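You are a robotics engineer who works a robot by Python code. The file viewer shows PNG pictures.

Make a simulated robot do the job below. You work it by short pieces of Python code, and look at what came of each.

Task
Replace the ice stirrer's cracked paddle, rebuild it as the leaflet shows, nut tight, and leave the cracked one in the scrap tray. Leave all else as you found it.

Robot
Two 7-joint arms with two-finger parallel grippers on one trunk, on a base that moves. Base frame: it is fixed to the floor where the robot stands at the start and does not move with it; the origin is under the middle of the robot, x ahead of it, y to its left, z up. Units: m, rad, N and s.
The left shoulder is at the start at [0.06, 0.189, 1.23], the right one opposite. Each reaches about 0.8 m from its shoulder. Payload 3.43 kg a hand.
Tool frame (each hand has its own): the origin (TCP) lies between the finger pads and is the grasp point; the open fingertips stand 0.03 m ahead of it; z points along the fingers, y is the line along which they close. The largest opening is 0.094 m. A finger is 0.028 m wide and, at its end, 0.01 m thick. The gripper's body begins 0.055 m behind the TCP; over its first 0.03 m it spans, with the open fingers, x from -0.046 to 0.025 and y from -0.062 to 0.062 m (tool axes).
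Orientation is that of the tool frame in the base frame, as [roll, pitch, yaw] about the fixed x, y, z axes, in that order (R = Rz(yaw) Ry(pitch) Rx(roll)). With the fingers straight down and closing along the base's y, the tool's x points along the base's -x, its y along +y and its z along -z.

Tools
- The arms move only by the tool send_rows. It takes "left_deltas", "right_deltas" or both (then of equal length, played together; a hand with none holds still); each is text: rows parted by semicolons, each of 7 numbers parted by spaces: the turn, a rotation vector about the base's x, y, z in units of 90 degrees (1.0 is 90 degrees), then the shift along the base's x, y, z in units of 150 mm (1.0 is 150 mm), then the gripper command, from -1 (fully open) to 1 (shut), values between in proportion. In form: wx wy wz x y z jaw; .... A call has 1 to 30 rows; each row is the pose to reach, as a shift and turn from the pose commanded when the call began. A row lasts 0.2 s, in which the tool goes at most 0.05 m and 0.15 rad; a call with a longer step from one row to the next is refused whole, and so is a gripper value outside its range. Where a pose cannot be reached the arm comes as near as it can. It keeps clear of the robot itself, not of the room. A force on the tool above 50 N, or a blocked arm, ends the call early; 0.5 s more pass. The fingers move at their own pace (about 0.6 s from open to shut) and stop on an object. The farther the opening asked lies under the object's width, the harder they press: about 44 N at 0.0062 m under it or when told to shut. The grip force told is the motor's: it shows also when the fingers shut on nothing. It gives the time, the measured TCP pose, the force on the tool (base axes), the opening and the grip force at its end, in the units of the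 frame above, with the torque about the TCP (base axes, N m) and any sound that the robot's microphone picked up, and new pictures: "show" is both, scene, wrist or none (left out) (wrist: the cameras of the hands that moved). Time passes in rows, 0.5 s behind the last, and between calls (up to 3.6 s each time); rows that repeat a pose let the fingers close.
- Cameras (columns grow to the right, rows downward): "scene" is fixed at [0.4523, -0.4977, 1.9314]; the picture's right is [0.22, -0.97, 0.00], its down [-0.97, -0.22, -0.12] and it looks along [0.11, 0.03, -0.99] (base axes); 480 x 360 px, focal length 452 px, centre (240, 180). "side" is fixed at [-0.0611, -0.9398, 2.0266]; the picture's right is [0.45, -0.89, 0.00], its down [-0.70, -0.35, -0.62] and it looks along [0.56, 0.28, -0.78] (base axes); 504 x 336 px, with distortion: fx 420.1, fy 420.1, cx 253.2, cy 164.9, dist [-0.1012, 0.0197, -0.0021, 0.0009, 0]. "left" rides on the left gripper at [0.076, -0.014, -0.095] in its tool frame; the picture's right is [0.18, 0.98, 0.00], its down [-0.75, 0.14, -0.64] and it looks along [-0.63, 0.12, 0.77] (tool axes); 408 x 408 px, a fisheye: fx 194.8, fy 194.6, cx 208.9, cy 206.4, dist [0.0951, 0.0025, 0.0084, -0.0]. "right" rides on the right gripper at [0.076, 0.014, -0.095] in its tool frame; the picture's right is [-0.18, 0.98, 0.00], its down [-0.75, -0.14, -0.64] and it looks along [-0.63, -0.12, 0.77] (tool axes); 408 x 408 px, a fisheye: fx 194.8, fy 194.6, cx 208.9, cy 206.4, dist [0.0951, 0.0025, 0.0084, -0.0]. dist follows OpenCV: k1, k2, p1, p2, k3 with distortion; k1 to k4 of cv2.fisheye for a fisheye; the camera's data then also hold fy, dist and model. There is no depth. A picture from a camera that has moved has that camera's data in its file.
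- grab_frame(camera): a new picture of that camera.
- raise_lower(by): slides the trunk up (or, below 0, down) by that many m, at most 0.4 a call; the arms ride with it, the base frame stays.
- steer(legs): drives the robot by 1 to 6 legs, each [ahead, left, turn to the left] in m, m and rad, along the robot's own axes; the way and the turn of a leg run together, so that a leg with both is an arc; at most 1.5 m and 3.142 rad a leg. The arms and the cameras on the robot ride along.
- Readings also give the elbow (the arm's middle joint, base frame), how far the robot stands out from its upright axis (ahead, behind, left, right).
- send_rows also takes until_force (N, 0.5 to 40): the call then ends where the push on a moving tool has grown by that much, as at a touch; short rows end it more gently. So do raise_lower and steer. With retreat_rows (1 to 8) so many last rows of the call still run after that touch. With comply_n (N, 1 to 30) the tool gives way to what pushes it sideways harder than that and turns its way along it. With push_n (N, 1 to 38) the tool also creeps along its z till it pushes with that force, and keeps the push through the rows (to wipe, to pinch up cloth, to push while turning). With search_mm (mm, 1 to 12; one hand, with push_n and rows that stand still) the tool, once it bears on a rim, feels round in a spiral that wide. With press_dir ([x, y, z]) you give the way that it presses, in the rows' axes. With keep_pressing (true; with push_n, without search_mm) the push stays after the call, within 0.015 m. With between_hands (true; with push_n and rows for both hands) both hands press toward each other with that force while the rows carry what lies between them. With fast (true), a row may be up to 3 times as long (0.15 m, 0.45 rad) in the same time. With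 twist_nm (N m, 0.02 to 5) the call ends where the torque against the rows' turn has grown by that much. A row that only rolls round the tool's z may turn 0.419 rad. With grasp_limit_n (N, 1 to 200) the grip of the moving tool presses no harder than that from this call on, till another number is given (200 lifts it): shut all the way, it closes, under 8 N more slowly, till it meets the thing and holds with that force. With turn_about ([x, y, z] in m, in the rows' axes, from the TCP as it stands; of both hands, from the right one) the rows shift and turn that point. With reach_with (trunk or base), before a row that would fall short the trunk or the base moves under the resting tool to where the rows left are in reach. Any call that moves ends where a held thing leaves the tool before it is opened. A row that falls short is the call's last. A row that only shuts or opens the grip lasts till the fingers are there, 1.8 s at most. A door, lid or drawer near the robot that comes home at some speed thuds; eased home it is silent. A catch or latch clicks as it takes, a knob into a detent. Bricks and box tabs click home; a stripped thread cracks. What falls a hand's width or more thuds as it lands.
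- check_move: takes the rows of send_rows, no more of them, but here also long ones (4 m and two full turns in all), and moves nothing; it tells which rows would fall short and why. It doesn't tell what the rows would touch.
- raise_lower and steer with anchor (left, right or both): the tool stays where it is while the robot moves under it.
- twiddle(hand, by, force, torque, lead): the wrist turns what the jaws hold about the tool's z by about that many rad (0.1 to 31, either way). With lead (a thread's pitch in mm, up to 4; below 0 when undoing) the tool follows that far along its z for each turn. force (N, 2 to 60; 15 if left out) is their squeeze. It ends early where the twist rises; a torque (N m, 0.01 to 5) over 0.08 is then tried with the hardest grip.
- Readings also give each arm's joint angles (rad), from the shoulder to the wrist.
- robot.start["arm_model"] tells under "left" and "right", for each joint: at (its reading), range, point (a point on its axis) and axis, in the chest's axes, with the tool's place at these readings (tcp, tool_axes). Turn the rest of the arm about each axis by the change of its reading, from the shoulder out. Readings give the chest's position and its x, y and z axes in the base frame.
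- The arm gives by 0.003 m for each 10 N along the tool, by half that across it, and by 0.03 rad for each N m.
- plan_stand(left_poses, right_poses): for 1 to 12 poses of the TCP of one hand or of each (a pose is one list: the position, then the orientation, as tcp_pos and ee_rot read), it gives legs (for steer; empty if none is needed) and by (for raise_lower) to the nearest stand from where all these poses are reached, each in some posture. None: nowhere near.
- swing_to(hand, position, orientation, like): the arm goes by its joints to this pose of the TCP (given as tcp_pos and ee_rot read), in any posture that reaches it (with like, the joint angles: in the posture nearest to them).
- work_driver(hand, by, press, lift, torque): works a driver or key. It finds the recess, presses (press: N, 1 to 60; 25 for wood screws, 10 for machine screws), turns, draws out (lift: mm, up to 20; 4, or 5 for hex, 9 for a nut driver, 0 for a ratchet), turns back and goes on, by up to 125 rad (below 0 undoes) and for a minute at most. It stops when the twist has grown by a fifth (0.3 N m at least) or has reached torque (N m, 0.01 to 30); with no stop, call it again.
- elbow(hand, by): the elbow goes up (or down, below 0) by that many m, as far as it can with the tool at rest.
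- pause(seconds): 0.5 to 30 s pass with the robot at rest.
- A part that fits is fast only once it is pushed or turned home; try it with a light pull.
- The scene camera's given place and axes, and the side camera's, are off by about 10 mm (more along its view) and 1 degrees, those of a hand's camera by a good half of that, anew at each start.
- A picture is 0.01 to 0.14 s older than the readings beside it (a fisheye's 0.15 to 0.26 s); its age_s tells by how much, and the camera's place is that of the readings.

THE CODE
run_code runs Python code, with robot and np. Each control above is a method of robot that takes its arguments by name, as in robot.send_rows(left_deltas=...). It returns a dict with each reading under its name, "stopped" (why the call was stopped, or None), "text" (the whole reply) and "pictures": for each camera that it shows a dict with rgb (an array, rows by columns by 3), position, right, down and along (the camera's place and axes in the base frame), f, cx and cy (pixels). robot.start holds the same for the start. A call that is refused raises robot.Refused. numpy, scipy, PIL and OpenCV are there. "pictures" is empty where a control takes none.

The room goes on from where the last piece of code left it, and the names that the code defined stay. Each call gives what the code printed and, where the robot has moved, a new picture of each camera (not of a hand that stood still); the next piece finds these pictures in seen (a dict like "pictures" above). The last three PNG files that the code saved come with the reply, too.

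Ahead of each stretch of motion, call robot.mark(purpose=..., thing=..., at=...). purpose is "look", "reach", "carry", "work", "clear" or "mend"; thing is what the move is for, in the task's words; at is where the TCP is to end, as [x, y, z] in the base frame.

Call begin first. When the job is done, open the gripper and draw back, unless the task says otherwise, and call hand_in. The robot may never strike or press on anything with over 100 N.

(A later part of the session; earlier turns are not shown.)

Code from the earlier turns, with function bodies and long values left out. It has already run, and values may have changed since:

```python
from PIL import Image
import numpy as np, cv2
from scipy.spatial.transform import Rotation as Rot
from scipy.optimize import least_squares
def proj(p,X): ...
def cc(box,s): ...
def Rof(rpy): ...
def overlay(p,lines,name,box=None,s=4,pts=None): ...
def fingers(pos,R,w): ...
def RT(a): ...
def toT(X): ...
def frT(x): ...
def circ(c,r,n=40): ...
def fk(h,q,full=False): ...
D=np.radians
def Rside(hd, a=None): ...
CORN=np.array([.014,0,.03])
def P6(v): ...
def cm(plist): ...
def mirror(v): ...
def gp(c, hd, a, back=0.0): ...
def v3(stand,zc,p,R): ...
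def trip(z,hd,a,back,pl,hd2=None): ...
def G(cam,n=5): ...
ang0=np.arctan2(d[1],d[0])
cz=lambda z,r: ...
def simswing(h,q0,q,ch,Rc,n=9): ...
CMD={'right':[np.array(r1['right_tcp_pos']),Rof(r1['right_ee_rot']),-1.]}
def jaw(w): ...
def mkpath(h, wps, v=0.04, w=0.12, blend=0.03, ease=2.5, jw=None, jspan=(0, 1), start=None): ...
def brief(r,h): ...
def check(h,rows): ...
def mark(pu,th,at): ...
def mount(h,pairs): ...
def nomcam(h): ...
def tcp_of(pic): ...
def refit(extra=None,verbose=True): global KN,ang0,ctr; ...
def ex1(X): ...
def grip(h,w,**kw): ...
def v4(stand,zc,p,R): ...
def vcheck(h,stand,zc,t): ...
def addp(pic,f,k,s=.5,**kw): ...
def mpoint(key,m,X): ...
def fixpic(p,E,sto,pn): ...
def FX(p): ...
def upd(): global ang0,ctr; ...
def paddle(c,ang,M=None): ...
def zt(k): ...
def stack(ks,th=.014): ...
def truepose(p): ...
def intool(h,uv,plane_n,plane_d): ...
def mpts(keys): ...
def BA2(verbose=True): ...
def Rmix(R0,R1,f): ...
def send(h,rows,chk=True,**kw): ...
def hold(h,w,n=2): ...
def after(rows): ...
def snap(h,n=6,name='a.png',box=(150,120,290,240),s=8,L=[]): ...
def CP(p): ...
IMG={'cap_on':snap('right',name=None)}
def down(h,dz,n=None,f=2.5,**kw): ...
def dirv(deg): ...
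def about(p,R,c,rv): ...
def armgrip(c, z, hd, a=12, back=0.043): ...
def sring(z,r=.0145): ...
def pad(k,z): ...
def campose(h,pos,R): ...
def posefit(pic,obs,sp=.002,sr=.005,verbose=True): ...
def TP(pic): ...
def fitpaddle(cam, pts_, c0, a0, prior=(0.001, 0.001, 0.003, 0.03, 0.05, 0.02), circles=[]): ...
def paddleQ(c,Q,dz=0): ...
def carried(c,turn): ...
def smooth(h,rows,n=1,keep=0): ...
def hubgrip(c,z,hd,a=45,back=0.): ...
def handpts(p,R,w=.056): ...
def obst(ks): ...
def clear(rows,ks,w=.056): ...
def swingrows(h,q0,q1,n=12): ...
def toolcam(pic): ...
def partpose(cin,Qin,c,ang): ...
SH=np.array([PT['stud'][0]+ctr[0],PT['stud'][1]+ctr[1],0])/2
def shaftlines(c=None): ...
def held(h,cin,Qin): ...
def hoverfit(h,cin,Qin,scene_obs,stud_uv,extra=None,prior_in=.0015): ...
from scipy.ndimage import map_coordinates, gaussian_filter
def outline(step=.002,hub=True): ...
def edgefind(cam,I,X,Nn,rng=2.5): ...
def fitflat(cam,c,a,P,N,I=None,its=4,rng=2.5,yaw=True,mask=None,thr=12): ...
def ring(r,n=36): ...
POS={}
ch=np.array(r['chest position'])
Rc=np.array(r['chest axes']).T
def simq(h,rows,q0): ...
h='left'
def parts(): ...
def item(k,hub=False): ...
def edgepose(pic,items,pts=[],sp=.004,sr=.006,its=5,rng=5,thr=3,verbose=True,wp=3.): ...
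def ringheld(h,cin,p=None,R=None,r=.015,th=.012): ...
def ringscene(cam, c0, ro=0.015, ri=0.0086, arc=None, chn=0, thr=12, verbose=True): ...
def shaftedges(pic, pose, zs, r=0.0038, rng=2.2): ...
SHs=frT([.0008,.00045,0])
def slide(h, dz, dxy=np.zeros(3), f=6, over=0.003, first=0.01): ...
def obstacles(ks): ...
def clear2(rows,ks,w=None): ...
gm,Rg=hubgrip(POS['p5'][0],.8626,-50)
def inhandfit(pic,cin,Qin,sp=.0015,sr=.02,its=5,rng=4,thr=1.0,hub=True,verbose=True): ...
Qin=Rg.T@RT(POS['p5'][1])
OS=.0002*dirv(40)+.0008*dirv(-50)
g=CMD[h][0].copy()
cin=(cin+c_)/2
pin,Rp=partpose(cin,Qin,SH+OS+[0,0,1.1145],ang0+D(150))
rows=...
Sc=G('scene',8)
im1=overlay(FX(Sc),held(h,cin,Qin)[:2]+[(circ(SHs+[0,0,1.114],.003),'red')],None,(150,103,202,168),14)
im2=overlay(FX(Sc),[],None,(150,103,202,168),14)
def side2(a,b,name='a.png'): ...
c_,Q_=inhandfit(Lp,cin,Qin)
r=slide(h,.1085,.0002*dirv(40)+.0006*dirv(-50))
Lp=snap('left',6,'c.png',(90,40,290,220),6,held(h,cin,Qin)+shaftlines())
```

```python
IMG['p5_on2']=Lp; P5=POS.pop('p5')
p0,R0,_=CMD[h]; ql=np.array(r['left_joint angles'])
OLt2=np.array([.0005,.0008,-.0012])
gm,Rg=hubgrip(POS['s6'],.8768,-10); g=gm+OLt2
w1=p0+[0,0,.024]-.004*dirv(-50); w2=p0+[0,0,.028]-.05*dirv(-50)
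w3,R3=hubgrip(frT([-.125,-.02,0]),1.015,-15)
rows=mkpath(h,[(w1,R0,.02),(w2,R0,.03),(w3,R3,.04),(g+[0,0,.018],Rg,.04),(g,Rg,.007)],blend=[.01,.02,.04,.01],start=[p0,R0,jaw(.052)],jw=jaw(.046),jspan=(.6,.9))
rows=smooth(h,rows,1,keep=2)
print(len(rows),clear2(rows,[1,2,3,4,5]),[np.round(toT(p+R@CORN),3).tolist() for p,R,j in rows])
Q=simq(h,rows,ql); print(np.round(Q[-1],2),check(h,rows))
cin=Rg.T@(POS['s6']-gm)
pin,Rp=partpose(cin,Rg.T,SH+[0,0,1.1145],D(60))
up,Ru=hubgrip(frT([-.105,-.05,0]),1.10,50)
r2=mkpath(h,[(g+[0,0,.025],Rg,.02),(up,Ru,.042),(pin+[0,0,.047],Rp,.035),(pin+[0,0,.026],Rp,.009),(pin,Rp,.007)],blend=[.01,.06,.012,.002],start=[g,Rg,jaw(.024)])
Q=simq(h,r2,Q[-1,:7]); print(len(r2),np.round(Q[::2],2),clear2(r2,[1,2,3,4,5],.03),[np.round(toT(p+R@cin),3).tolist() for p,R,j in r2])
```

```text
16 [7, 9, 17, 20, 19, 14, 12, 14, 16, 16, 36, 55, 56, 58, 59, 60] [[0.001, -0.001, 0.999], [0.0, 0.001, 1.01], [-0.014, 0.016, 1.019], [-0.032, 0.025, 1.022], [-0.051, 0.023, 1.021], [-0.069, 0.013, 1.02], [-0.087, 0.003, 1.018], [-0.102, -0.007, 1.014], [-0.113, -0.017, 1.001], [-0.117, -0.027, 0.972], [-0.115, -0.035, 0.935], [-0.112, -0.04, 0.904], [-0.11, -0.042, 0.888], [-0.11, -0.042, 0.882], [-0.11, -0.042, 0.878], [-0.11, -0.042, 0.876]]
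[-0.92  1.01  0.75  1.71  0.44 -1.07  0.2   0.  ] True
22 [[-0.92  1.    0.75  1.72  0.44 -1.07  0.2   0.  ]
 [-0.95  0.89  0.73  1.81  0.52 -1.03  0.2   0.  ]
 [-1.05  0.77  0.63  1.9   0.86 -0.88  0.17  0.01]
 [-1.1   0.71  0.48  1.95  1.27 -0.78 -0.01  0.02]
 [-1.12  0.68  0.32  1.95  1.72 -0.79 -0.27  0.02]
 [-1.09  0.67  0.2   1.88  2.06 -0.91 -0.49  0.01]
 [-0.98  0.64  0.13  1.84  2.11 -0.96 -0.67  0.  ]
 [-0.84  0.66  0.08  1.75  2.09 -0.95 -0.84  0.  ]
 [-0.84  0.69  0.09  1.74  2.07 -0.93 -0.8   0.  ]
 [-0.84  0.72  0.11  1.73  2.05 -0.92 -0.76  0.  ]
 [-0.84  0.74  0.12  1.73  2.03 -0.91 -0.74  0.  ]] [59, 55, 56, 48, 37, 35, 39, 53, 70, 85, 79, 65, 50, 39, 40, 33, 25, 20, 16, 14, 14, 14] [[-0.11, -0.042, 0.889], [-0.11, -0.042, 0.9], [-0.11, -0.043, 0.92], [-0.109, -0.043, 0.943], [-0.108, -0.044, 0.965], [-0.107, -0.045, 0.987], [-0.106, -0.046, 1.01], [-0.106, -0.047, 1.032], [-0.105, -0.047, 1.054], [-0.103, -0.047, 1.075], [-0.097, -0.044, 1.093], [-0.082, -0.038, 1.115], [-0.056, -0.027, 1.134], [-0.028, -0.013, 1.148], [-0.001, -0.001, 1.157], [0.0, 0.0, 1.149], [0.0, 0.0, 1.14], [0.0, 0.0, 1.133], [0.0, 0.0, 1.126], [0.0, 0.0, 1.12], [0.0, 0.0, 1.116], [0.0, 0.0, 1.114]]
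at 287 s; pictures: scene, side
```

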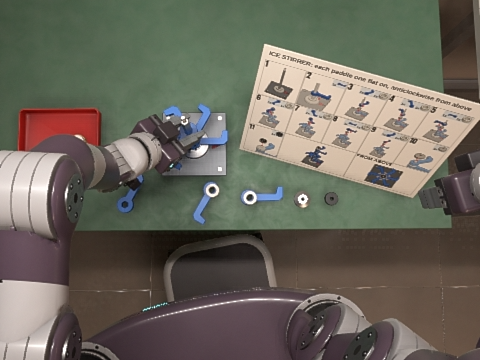

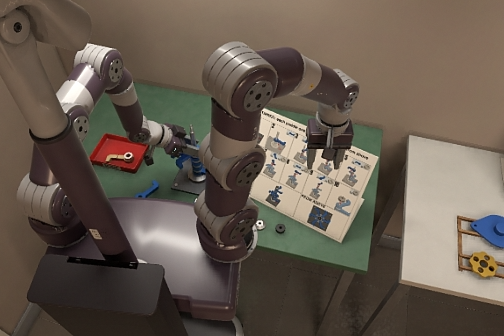

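```python
mark('clear','paddle 5',w2)
r=send(h,[(p0,R0,jaw(.052))]*2,chk=False)
mark('reach','spacer',g)
r=send(h,rows+[(g,Rg,jaw(.024))]*3)
Lp=snap('left',6,None); IMG['s_b_tab']=Lp
x=edgepose(Lp,[item('p6'),item('p7',True)])
overlay(TP(Lp),parts()+fingers(*Lp['true'],r['left_gripper_width']),'c.png',(70,60,330,220),5)
Sc=G('scene',8); overlay(FX(Sc),parts()+fingers(*Lp['true'],r['left_gripper_width']),'a.png',(150,110,250,230),8)
```

```text
left t 287.3 stop None | dpos [-0.8  0.1 -0.4] drot [-0.002  0.001 -0.003] F [0.1, 0.4, -0.4] M [-0.01, -0.01, 0.02] w 0.0521 0.1 q [-0.246, 0.763, 0.45, 1.815, -0.901, -0.71, 0.129] ch [0.1923, -0.5308, 1.2979]
    ['left_mean force: [0.05, -0.12, -0.04]', 'right_mean force: [0.01, -0.09, -0.34]', "left joints allow a turn about the tool's z of: [3.665, -2.967]"]
left t 290.3 stop None | dpos [-9.8  8.5 72.3] drot [ 0.002 -0.005 -0.042] F [-1.0, -0.4, 0.0] M [0.02, 0.02, 0.01] w 0.0502 0.1 q [-0.88, 0.716, 0.801, 1.944, 0.382, -1.082, 0.164] ch [0.1923, -0.5309, 1.2984]
    ["left hand out of reach, approached as far as the arm can: row 11 (row 11: the arm would meet the robot's body; short by 0.015 m and 0.017 rad)", "left joints allow a turn about the tool's z of: [0.0, -2.793]"]
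cam-cmd [-11.5   9.4  72.7] [ 0.0012 -0.0059 -0.0426]
true-cmd mm [-1.3  0.9 -0.3] +- [0.8 0.4 0.5] rot [-0.0122 -0.0007  0.0018] med res 1.00 66 []
at 290 s; pictures: scene, left, side, c.png, a.png
```

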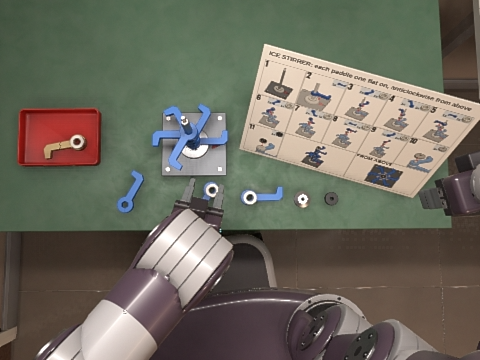

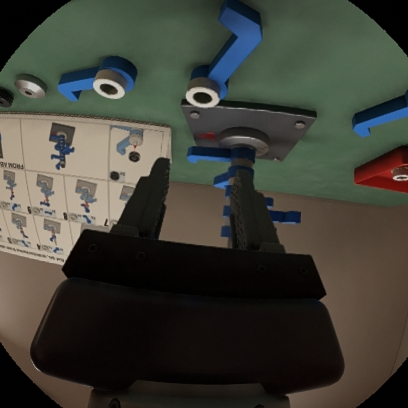

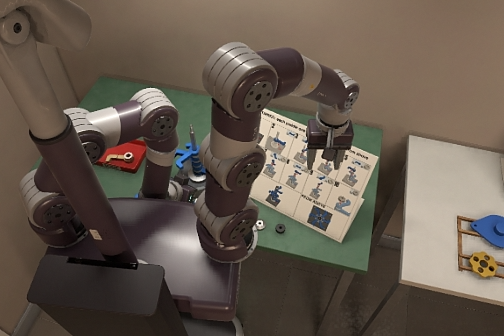

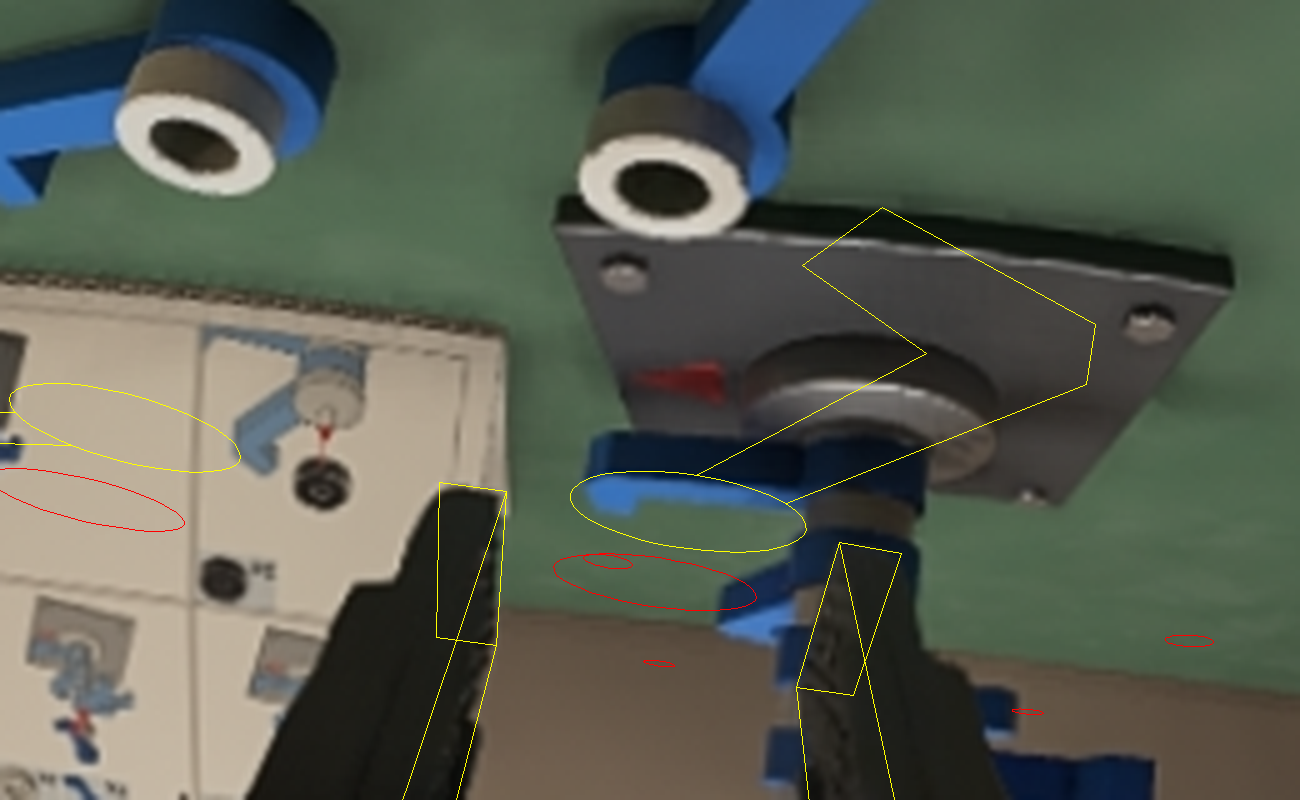

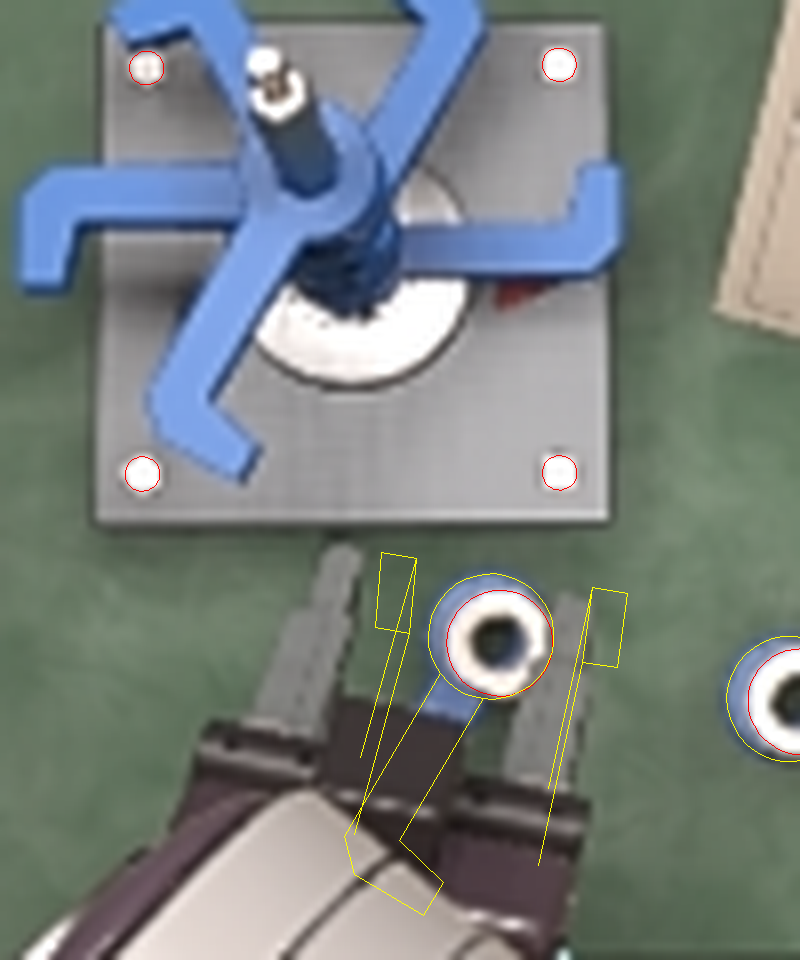

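```python
def resync(h,r,j=None):
    ps=[tcp_of(G(h,1))]; p=(np.array(r[h+'_tcp_pos'])+ps[0][0])/2; R=Rmix(Rof(r[h+'_ee_rot']),ps[0][1],.5)
    CMD[h]=[p,R,CMD[h][2] if j is None else j]; print('resync',np.round(p,4),np.round(Rot.from_matrix(R).as_euler('xyz'),3))
resync(h,r,jaw(.0502)); ql=np.array(r['left_joint angles'])
Lp=snap('left',6,None)
f_=cc((70,60),5)
x=edgepose(Lp,[item('p6'),item('p7',True),item('p8')],[(POS['s6'],f_(662,187)),(POS['s7'],f_(194,145))])
for hd in (-30,-36,-42,-50,-56):
    gm,Rg=hubgrip(POS['s6'],.8768,hd)
    rows=mkpath(h,[(gm+[0,0,.03],Rg,.03),(gm,Rg,.01)])
    Q=simq(h,rows,ql); P=fk(h,Q[-1,:7],True)[2]
    print(hd,clear2(rows,[1,2,3,4,5],.05),'wrist',np.round(toT(Rc@P[5]+ch),3),check(h,rows))
print('now wrist',np.round(toT(Rc@fk(h,ql,True)[2][5]+ch),3),'chest',toT(ch))
ims=[Image.fromarray(IMG[k]['rgb']).crop((104,60,304,260)).resize((600,600),Image.LANCZOS) for k in ('p6_on','p6_air','p7_on','p7_air')]
side2(ims[0],ims[1],'a.png'); side2(ims[2],ims[3],'b.png')
```

```text
resync [ 0.5079 -0.4335  0.9792] [3.14  0.791 3.135]
cam-cmd [-0.9  0.5  0.2] [-0.0004 -0.0006 -0.0004]
true-cmd mm [-1.9  0.2  1.5] +- [0.5 0.2 0.2] rot [-0.0005  0.0025 -0.0023] med res 0.21 255 [-0.   1.  -0.1  0.8]
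-30 [31, 35, 40, 34, 31, 33, 36, 39, 40] wrist [-0.246  0.035  1.053] True
-36 [31, 34, 38, 32, 24, 25, 30, 34, 35] wrist [-0.237  0.049  1.053] True
-42 [31, 33, 35, 34, 23, 17, 19, 25, 29, 31] wrist [-0.227  0.061  1.053] True
-50 [31, 32, 33, 35, 24, 14, 7, 11, 19, 25, 26] wrist [-0.211  0.077  1.053] True
-56 [31, 32, 33, 35, 26, 15, 7, 1, 9, 17, 17, 18] wrist [-0.198  0.086  1.053] True
now wrist [-0.272  0.002  1.125] chest [-0.458  -0.0592  1.2985]
at 290 s; pictures: scene, side, a.png, b.png
```

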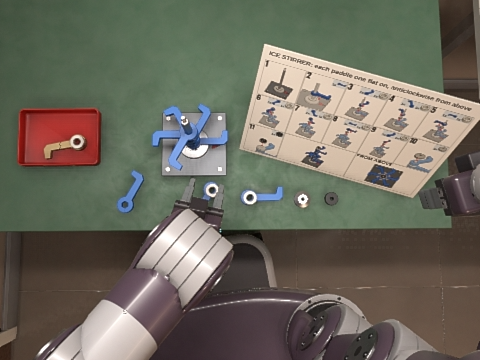

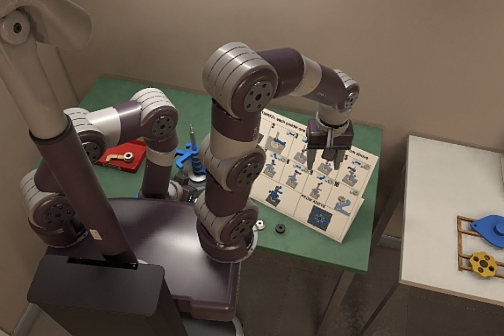

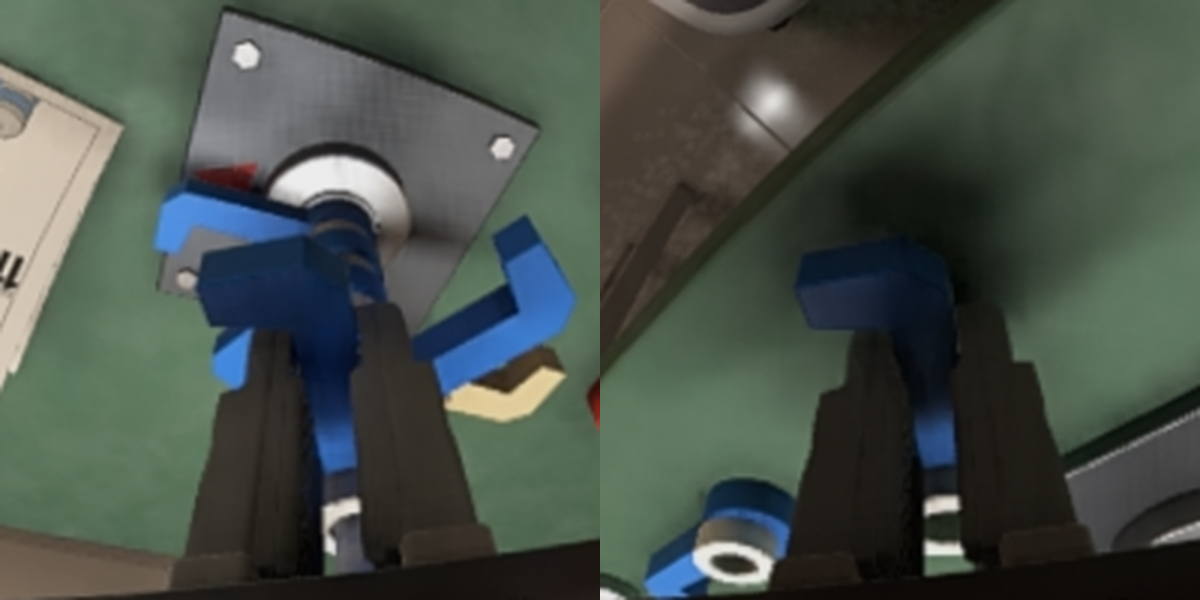

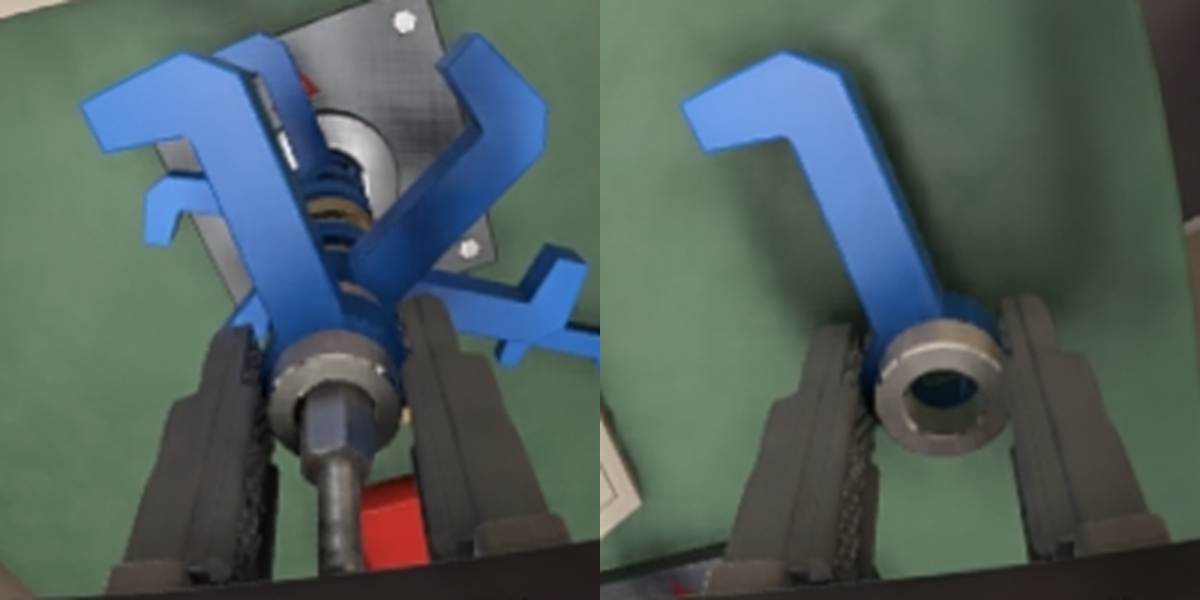

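```python
_send=send
def send(h,rows,chk=True,**kw):
    r=_send(h,rows,chk,**kw)
    if 'out of reach' in r['text']:
        resync(h,r,jaw(r[h+'_gripper_width']) if r[h+'_finger_force']<3 else None); raise RuntimeError('fell short')
    return r
OLt=np.array([.0012,-.0005,-.0015])
gm,Rg=hubgrip(POS['s6'],.8765,-38); g=gm+OLt
rows=mkpath(h,[(g+[0,0,.055],Rg,.03),(g+[0,0,.016],Rg,.025),(g,Rg,.007)],blend=[.015,.005],jw=jaw(.043),jspan=(.3,.9))
rows=smooth(h,rows,1); print(clear2(rows,[1,2,3,4,5]))
mark('reach','spacer',g)
r=send(h,rows+[(g,Rg,jaw(.024))]*3)
Lp=snap('left',6,None); IMG['s_b_tab']=Lp
x=edgepose(Lp,[item('p6'),item('p7',True)])
overlay(TP(Lp),parts()+fingers(*Lp['true'],r['left_gripper_width']),'c.png',(100,70,300,220),6)
Sc=G('scene',8); overlay(FX(Sc),parts()+fingers(*Lp['true'],r['left_gripper_width']),'a.png',(170,160,240,220),11)
```

```text
[30, 31, 32, 33, 29, 21, 20, 26, 30, 33, 34]
left t 293.6 stop None | dpos [2.6 0.3 1.9] drot [ 0.005  0.004 -0.001] F [-0.4, 0.0, 0.2] M [-0.01, -0.01, -0.02] w 0.0284 26.3 q [-0.583, 0.969, 0.815, 1.689, -0.206, -1.105, -0.098] ch [0.1926, -0.5306, 1.2984]
    ['left_mean force: [0.07, 0.06, -0.2]', 'right_mean force: [0.03, -0.71, -0.03]', "left joints allow a turn about the tool's z of: [2.793, -2.967]"]
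cam-cmd [3.3 0.8 0.8] [ 0.0053  0.0043 -0.0003]
true-cmd mm [3.6 0.1 0.8] +- [0.6 0.3 0.5] rot [-0.0035  0.0019 -0.0059] med res 0.60 168 []
at 294 s; pictures: scene, left, side, c.png, a.png
```

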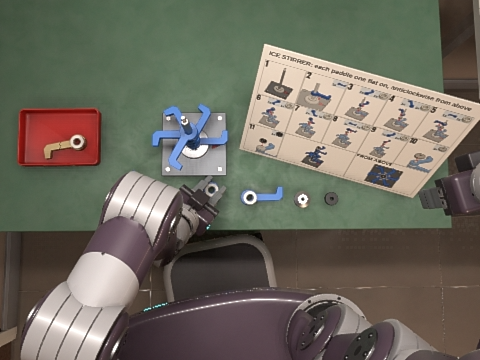

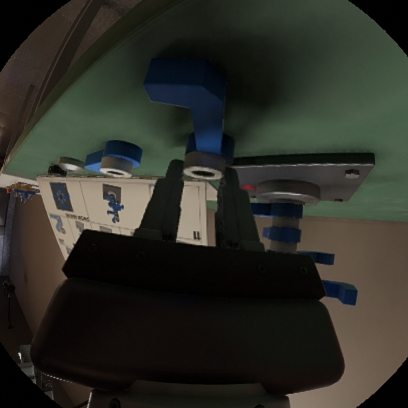

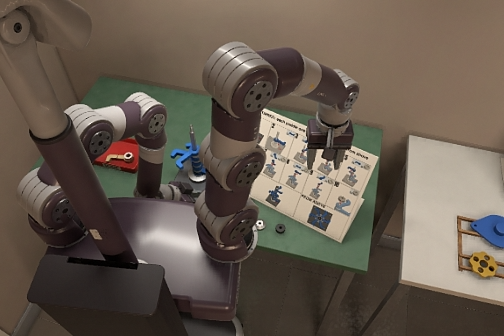

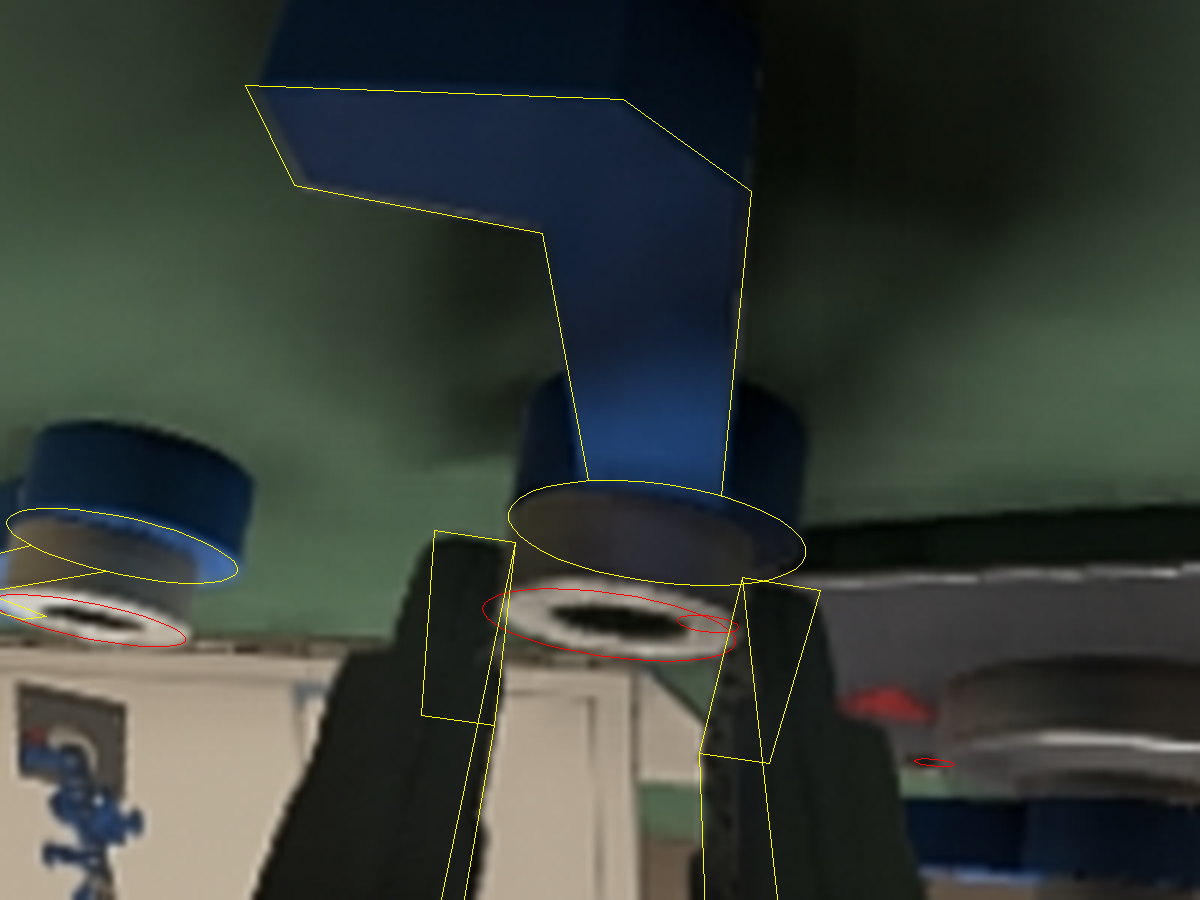

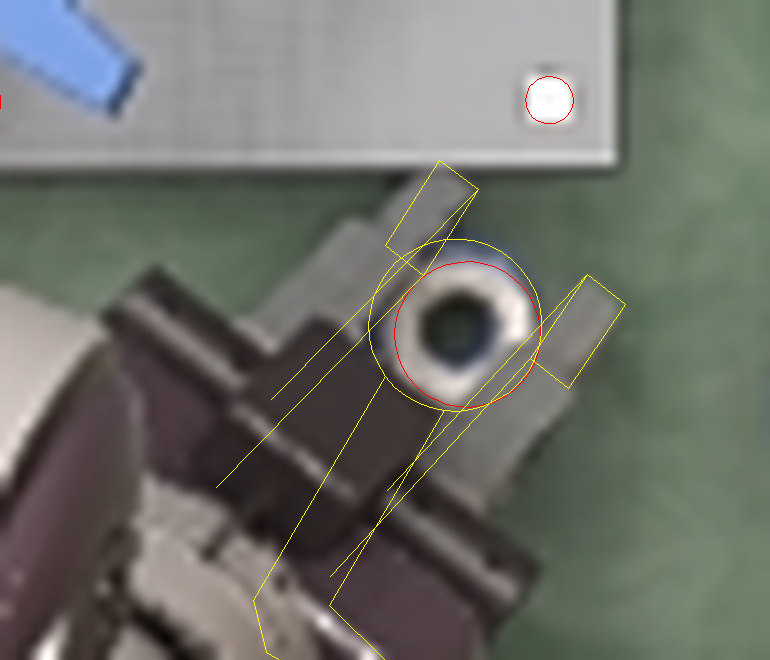

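```python
pt,Rt=Lp['true']
cS=ringscene(FX(Sc),POS['s6'],arc=(-70,110))
c1=Rt.T@(cS-pt); print('in hand by scene',c1)
CMD[h][0]=CMD[h][0]+[.0032,.0011,.0011]; CMD[h][1]=Rot.from_rotvec([.0055,.003,-.001]).as_matrix()@CMD[h][1]
cin=c1*[1,0,1]; print(proj(toolcam(Lp),cin),cc((100,70),6)(622,620))
S6=POS.pop('s6'); g,R0=CMD[h][:2]
R50=Rside(ang0+D(-50),D(45)); OS=.0003*dirv(40)+.0010*dirv(-50)
pin=SH+OS+[0,0,1.1145]-R50@cin
rows=mkpath(h,[(g+[0,0,.03],Rg,.02),(g+[0.0,0,.19],Rmix(Rg,R50,.1),.042),(pin+[0,0,.047],R50,.035),(pin+[0,0,.024],R50,.009),(pin,R50,.007)],blend=[.01,.06,.012,.002])
rows=smooth(h,rows,1)
print(len(rows),[np.round(toT(p+R@cin),3).tolist() for p,R,j in rows],clear2(rows,[1,2,3,4,5]),check(h,rows))
Q=simq(h,rows,r['left_joint angles']); print(np.round(Q[::2],2))
```

```text
ring T [-110.6  -41.8  886. ] rms 0.18 62 bias -0.02
in hand by scene [ 0.0103 -0.0004  0.0192]
[[203.818  174.8373]] (203.66666666666669, 173.33333333333331)
18 [[-0.11, -0.04, 0.892], [-0.11, -0.04, 0.904], [-0.11, -0.04, 0.928], [-0.11, -0.04, 0.963], [-0.11, -0.04, 1.003], [-0.105, -0.039, 1.042], [-0.093, -0.034, 1.075], [-0.073, -0.027, 1.102], [-0.05, -0.019, 1.123], [-0.025, -0.01, 1.141], [-0.006, -0.003, 1.151], [0.001, -0.001, 1.148], [0.001, -0.0, 1.14], [0.001, -0.0, 1.133], [0.001, -0.0, 1.126], [0.001, -0.0, 1.12], [0.001, -0.0, 1.116], [0.001, -0.0, 1.114]] [27, 19, 16, 39, 41, 48, 66, 46, 28, 21, 31, 30, 23, 18, 14, 12, 11, 11] True
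[[-0.58  0.95  0.82  1.7  -0.21 -1.1  -0.1   0.  ]
 [-0.58  0.83  0.81  1.82 -0.21 -1.09 -0.09  0.  ]
 [-0.57  0.56  0.74  2.05 -0.24 -0.99 -0.07  0.01]
 [-0.5   0.35  0.6   2.19 -0.39 -0.79 -0.    0.01]
 [-0.36  0.34  0.4   2.17 -0.8  -0.6   0.24  0.02]
 [-0.26  0.43  0.21  2.08 -1.24 -0.55  0.58  0.02]
 [-0.25  0.47  0.22  2.04 -1.25 -0.57  0.56  0.  ]
 [-0.25  0.5   0.25  2.02 -1.2  -0.58  0.5   0.  ]
 [-0.25  0.52  0.27  2.01 -1.16 -0.59  0.46  0.  ]]
at 294 s; pictures: scene, side
```

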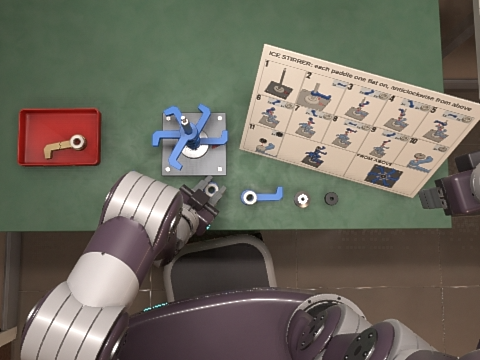

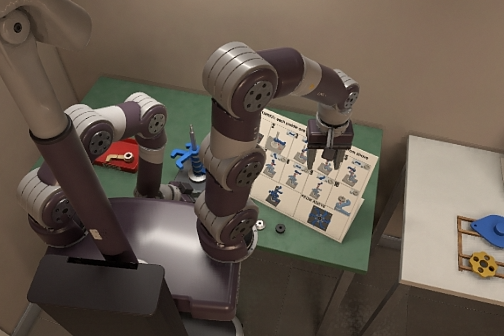

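```python
cin=cin+[.0007,0,.0007]; pin=SH+OS+[0,0,1.1145]-R50@cin
rows=mkpath(h,[(g+[0,0,.03],Rg,.02),(g+[0.0,0,.24],Rmix(Rg,R50,.3),.042),(pin+[0,0,.047],R50,.035),(pin+[0,0,.024],R50,.009),(pin,R50,.007)],blend=[.01,.08,.012,.002])
mark('carry','spacer',pin-[0,0,.096])
r=send(h,smooth(h,rows,1))
Sc=G('scene',8); Lp=snap('left',6,'c.png',(160,100,250,200),10,ringheld(h,cin)+shaftlines())
overlay(FX(Sc),[],'a.png',(170,105,200,135),30)
cR=ringscene(FX(Sc),CMD[h][0]+CMD[h][1]@cin,arc=(-75,110))
print(np.round(shaftedges(Lp,CMD[h][:2],np.arange(1.04,1.085,.01),r=.0074),3))
```

```text
left t 297.5 stop None | dpos [-1.  -2.5  1. ] drot [-0.008  0.003 -0.001] F [0.2, -0.3, -0.2] M [0.02, -0.02, 0.0] w 0.0284 25.2 q [-0.255, 0.506, 0.284, 2.0, -1.169, -0.592, 0.473] ch [0.1923, -0.5302, 1.2978]
    ["left joints allow a turn about the tool's z of: [4.189, -2.618]"]
cam-cmd [-0.2 -2.2 -0.9] [-0.0054  0.0026 -0.0013]
ring T [   2.2   -3.3 1114.5] rms 0.20 62 bias -0.09
[[ 1.04  1.05 14.9 ]
 [ 1.05  1.65 13.9 ]
 [ 1.06  1.7  13.8 ]
 [ 1.07  1.4  13.8 ]
 [ 1.08  1.5  14.  ]]
at 298 s; pictures: scene, left, side, c.png, a.png
```

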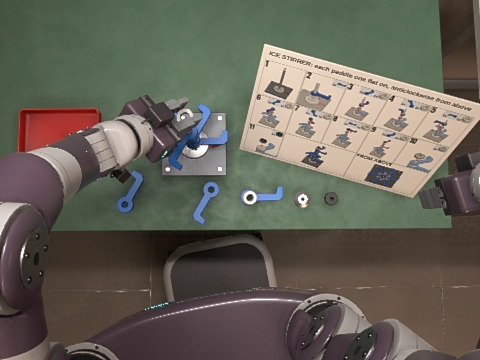

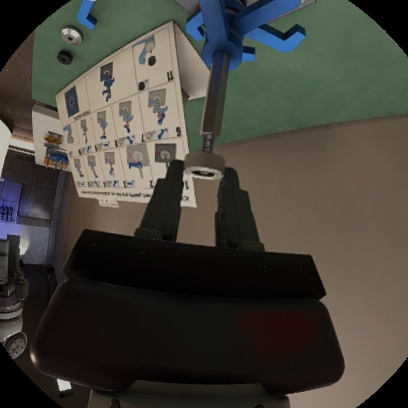

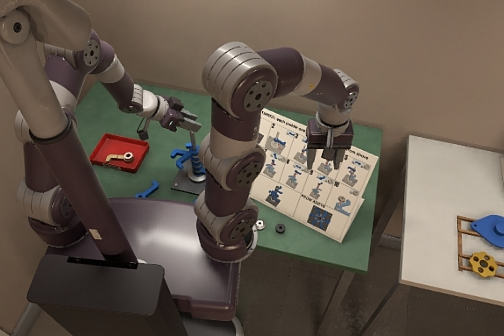

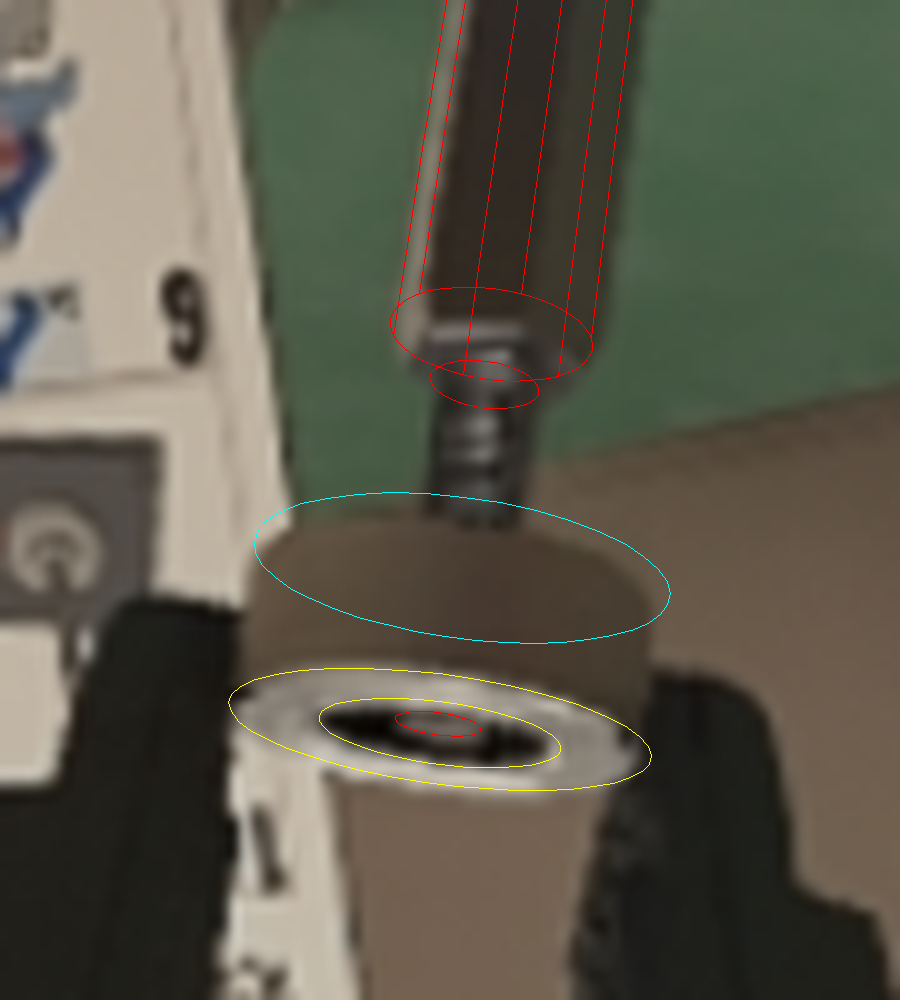

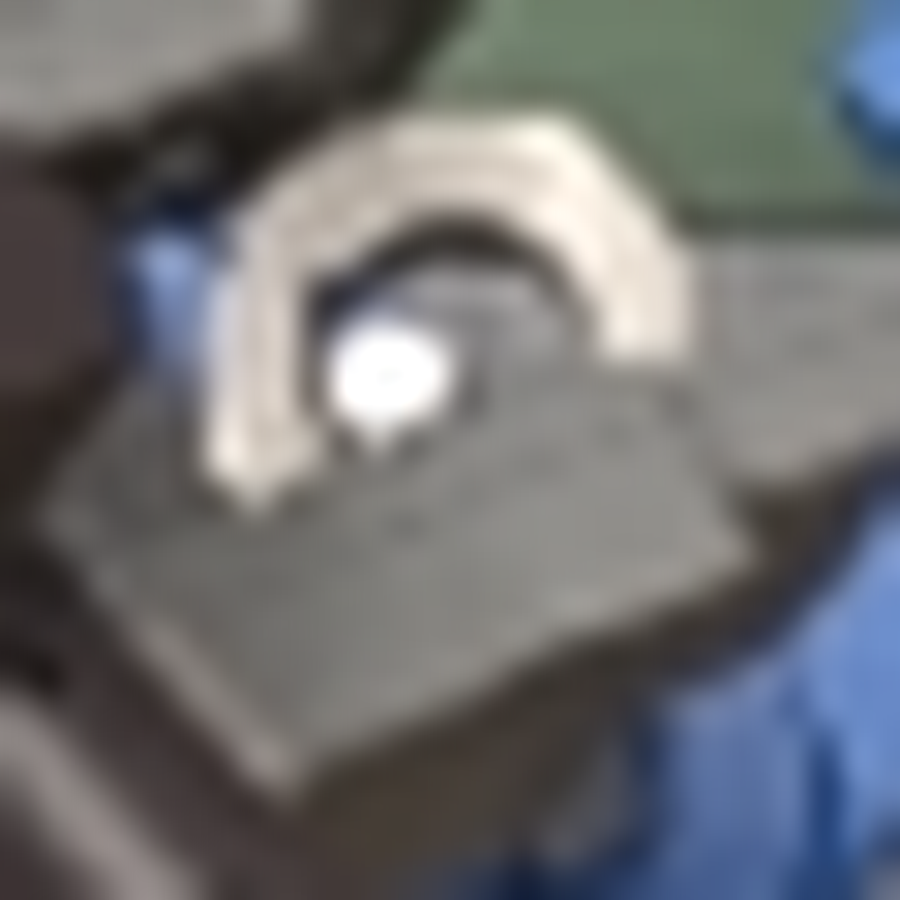

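```python
CMD[h][0]=CMD[h][0]+[-.0003,-.0017,0]; CMD[h][1]=Rot.from_rotvec([-.005,.002,-.001]).as_matrix()@CMD[h][1]
cin=cin+R50.T@dirv(-50)*.002
def slide(h,dz,dxy=np.zeros(3),f=6,over=.003,first=.010,R=None):
    p0,R0,j0=CMD[h]; R=R0 if R is None else R; zs=[.002,.005]+list(np.arange(.008,first+.0101,.004))
    n=int(np.ceil((dz-.006-zs[-1])/.005)); zs+=list(np.linspace(zs[-1],dz-.006,n+1)[1:]) if n>0 else []
    zs=[z for z in zs if z<dz-.0055]+[dz-.003,dz-.001]+list(np.arange(dz+.001,dz+over+1e-6,.002))
    assert len(zs)<=30
    rows=[(p0+dxy*min(1,(z/.005)**.7)+[0,0,-z],Rmix(R0,R,min(1,z/.005)),j0) for z in zs]
    return send(h,rows,chk=False,until_force=f)
mark('carry','spacer',CMD[h][0]-[0,0,.096])
r=slide(h,.0955,.001*dirv(40)-.0037*dirv(-50),R=R50)
print(CMD[h][0]+CMD[h][1]@cin)
Lp=snap('left',6,'c.png',(140,80,270,210),8,ringheld(h,cin)+shaftlines())
```

```text
left t 302.6 stop None | dpos [ 0.4 -0.   3.7] drot [-0.003 -0.003  0.004] F [0.0, -1.0, 4.3] M [-0.09, 0.01, -0.02] w 0.0284 25.8 q [-0.248, 0.719, 0.45, 1.831, -0.92, -0.696, 0.157] ch [0.1918, -0.5309, 1.2985]
    ["left joints allow a turn about the tool's z of: [3.84, -2.793]"]
[ 0.6289 -0.3776  1.016 ]
cam-cmd [-0.4 -0.1  2.5] [-0.0017 -0.0044  0.0033]
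at 303 s; pictures: scene, left, side, c.png
```

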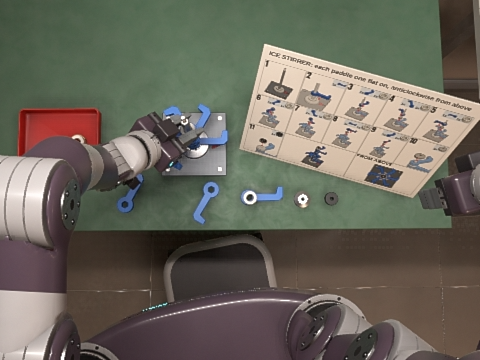

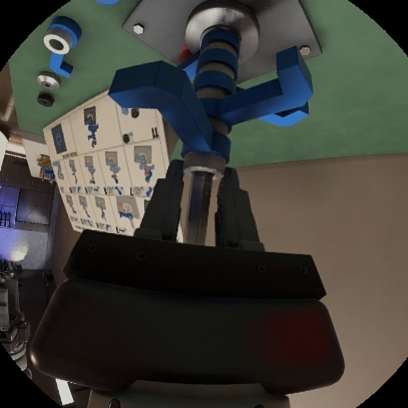

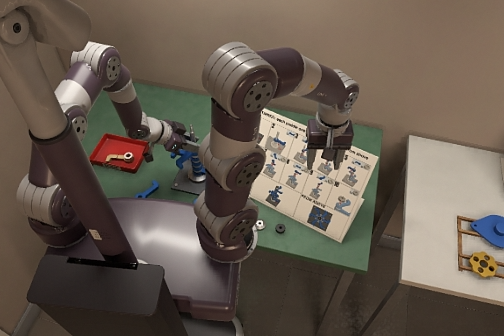

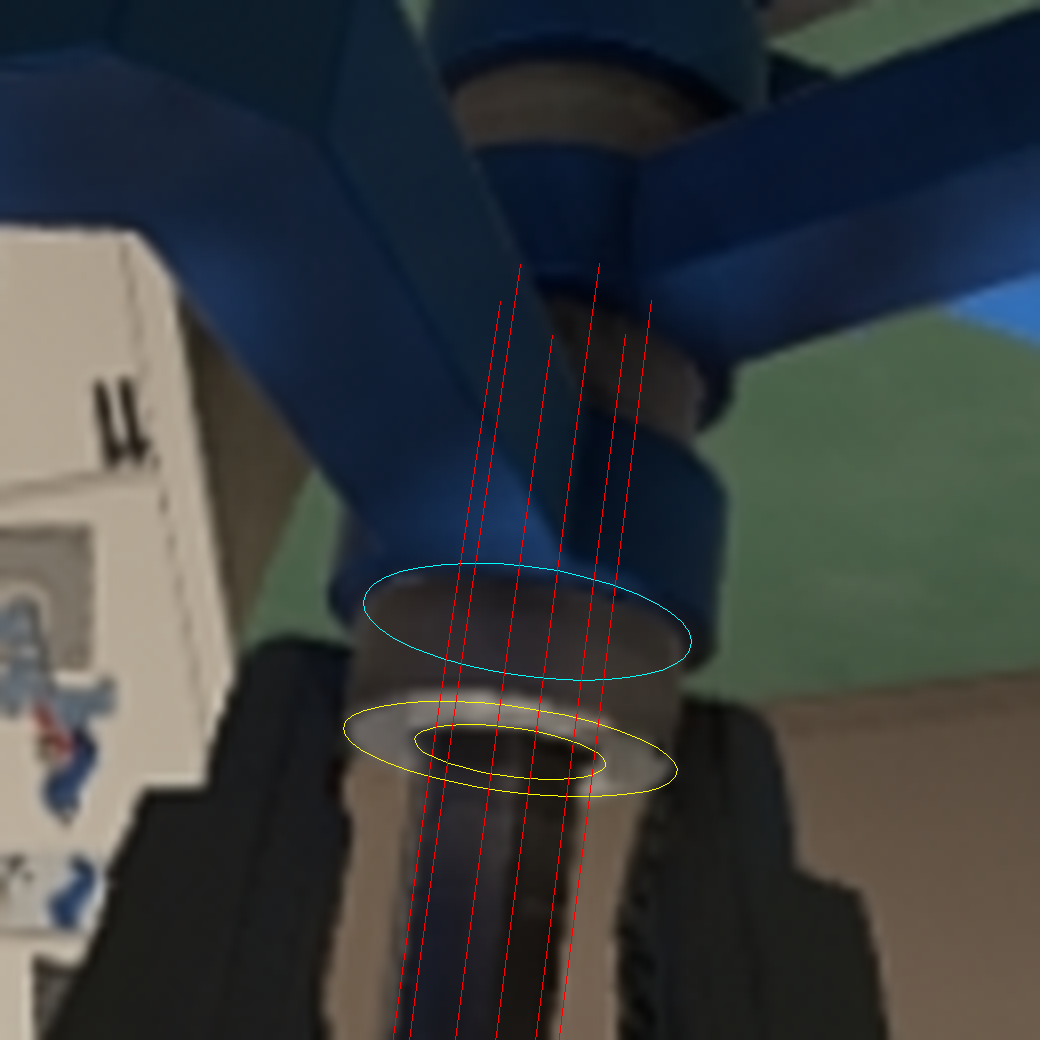

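```python
o=fitflat(FX(Sc),*POS['p6'],*outline()); print(toT(o[0]),np.degrees(o[1]-ang0),o[2:]); POS['p6']=(o[0],o[1])
p0,R0,_=CMD[h]; p0=p0+[0,0,.003]
gm,Rg=hubgrip(POS['p6'][0],.863,-34); g=gm+[0,-.0007,-.0003]
w1=p0+[0,0,.016]-.008*dirv(-50); w2=p0+[0,0,.018]-.048*dirv(-50)
w3,R3=hubgrip(frT([-.113,-.036,0]),1.02,-36)
rows=mkpath(h,[(w1,R0,.02),(w2,R0,.03),(w3,R3,.04),(g+[0,0,.02],Rg,.04),(g,Rg,.007)],blend=[.008,.02,.035,.01],start=[p0,R0,jaw(.046)],jw=jaw(.05),jspan=(.3,.6))
ST=CMD[h]; CMD[h]=[p0,R0,jaw(.046)]; rows=smooth(h,rows,1,keep=2); CMD[h]=ST
Q=simq(h,rows,r['left_joint angles'])
wd=lambda Q:[int(1000*(Rc@fk(h,q[:7],True)[2][5])[:2]@Rc[:2,0]) for q in Q]
print(len(rows),clear2(rows,[1,2,3,4,5]),wd(Q),check(h,rows))
cin=Rg.T@(POS['p6'][0]-gm); Qin=Rg.T@RT(POS['p6'][1])
pin,Rp=partpose(cin,Qin,SH+[0,0,1.1145],ang0+D(210))
u1=g+[0,0,.175]; c2=frT([-.075,-.03,1.10]); p2,R2=partpose(cin,Qin,c2,ang0+D(195))
r2=mkpath(h,[(g+[0,0,.025],Rg,.02),(u1,Rg,.042),(p2,R2,.035),(pin+[0,0,.05],Rp,.035),(pin+[0,0,.03],Rp,.009)],blend=[.01,.04,.03,.012],start=[g,Rg,jaw(.029)])
Q2=simq(h,r2,Q[-1,:7]); print(len(r2),np.round(Q2,2),clear2(r2,[1,2,3,4,5],.034),wd(Q2),[np.round(toT(p+R@cin),3).tolist() for p,R,j in r2])
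print(check(h,rows[1::2]+r2[1::2]))
P=fk(h,Q2[-1,:7],True)[2]; print([np.round(toT(Rc@p+ch),3) for p in P],[np.round(proj(FX(Sc),Rc@p+ch)[0]) for p in P])
```

```text
[-0.1079 -0.0396  0.874 ] 149.82848786614727 (0.1460562298985657, 120, np.float64(-0.16069896354361807))
14 [9, 18, 18, 20, 17, 12, 24, 27, 24, 29, 37, 42, 45, 47] [384, 382, 363, 332, 291, 257, 239, 235, 236, 236, 236, 236, 236, 236] True
19 [[-0.62  1.03  0.8   1.68 -0.12 -1.15 -0.06  0.  ]
 [-0.62  0.98  0.8   1.72 -0.12 -1.14 -0.06  0.  ]
 [-0.62  0.88  0.79  1.82 -0.12 -1.13 -0.06  0.  ]
 [-0.62  0.74  0.77  1.95 -0.13 -1.09 -0.05  0.  ]
 [-0.62  0.59  0.73  2.07 -0.13 -1.03 -0.05  0.01]
 [-0.61  0.46  0.67  2.18 -0.14 -0.94 -0.03  0.01]
 [-0.67  0.41  0.64  2.2  -0.01 -0.9  -0.    0.01]
 [-0.73  0.39  0.62  2.21  0.16 -0.87  0.02  0.01]
 [-0.8   0.39  0.59  2.21  0.34 -0.83  0.02  0.01]
 [-0.85  0.39  0.54  2.21  0.52 -0.78 -0.    0.01]
 [-0.89  0.4   0.49  2.2   0.72 -0.74 -0.05  0.01]
 [-0.92  0.42  0.43  2.18  0.92 -0.71 -0.12  0.02]
 [-0.94  0.45  0.36  2.16  1.12 -0.7  -0.22  0.02]
 [-0.89  0.46  0.27  2.13  1.3  -0.66 -0.4   0.02]
 [-0.84  0.48  0.18  2.08  1.48 -0.65 -0.59  0.02]
 [-0.8   0.51  0.12  2.01  1.64 -0.67 -0.75  0.02]
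 [-0.8   0.53  0.13  2.    1.61 -0.67 -0.71  0.  ]
 [-0.8   0.54  0.14  2.    1.59 -0.67 -0.69  0.  ]
 [-0.8   0.54  0.14  2.    1.59 -0.67 -0.68  0.  ]] [43, 34, 24, 36, 35, 42, 49, 54, 60, 65, 62, 60, 55, 40, 38, 42, 34, 30, 28] [236, 236, 236, 236, 236, 238, 232, 226, 221, 220, 220, 223, 229, 255, 283, 309, 310, 310, 310] [[-0.108, -0.04, 0.878], [-0.108, -0.04, 0.889], [-0.108, -0.04, 0.918], [-0.108, -0.04, 0.959], [-0.108, -0.04, 1.0], [-0.106, -0.04, 1.041], [-0.101, -0.039, 1.054], [-0.098, -0.038, 1.062], [-0.093, -0.036, 1.07], [-0.088, -0.035, 1.078], [-0.083, -0.033, 1.085], [-0.078, -0.031, 1.092], [-0.071, -0.028, 1.101], [-0.047, -0.019, 1.124], [-0.023, -0.009, 1.145], [-0.001, -0.0, 1.16], [0.0, 0.0, 1.152], [0.0, 0.0, 1.146], [0.0, 0.0, 1.144]]
True
[array([-0.435,  0.139,  1.199]), array([-0.435,  0.139,  1.299]), array([-0.368,  0.091,  1.435]), array([-0.264,  0.018,  1.536]), array([-0.207, -0.022,  1.474]), array([-0.14 , -0.069,  1.31 ]), array([-0.096, -0.047,  1.26 ])] [array([ 83., 390.]), array([ 58., 418.]), array([ 56., 404.]), array([104., 315.]), array([166., 240.]), array([219., 186.]), array([205., 158.])]
at 303 s; pictures: scene, side
```

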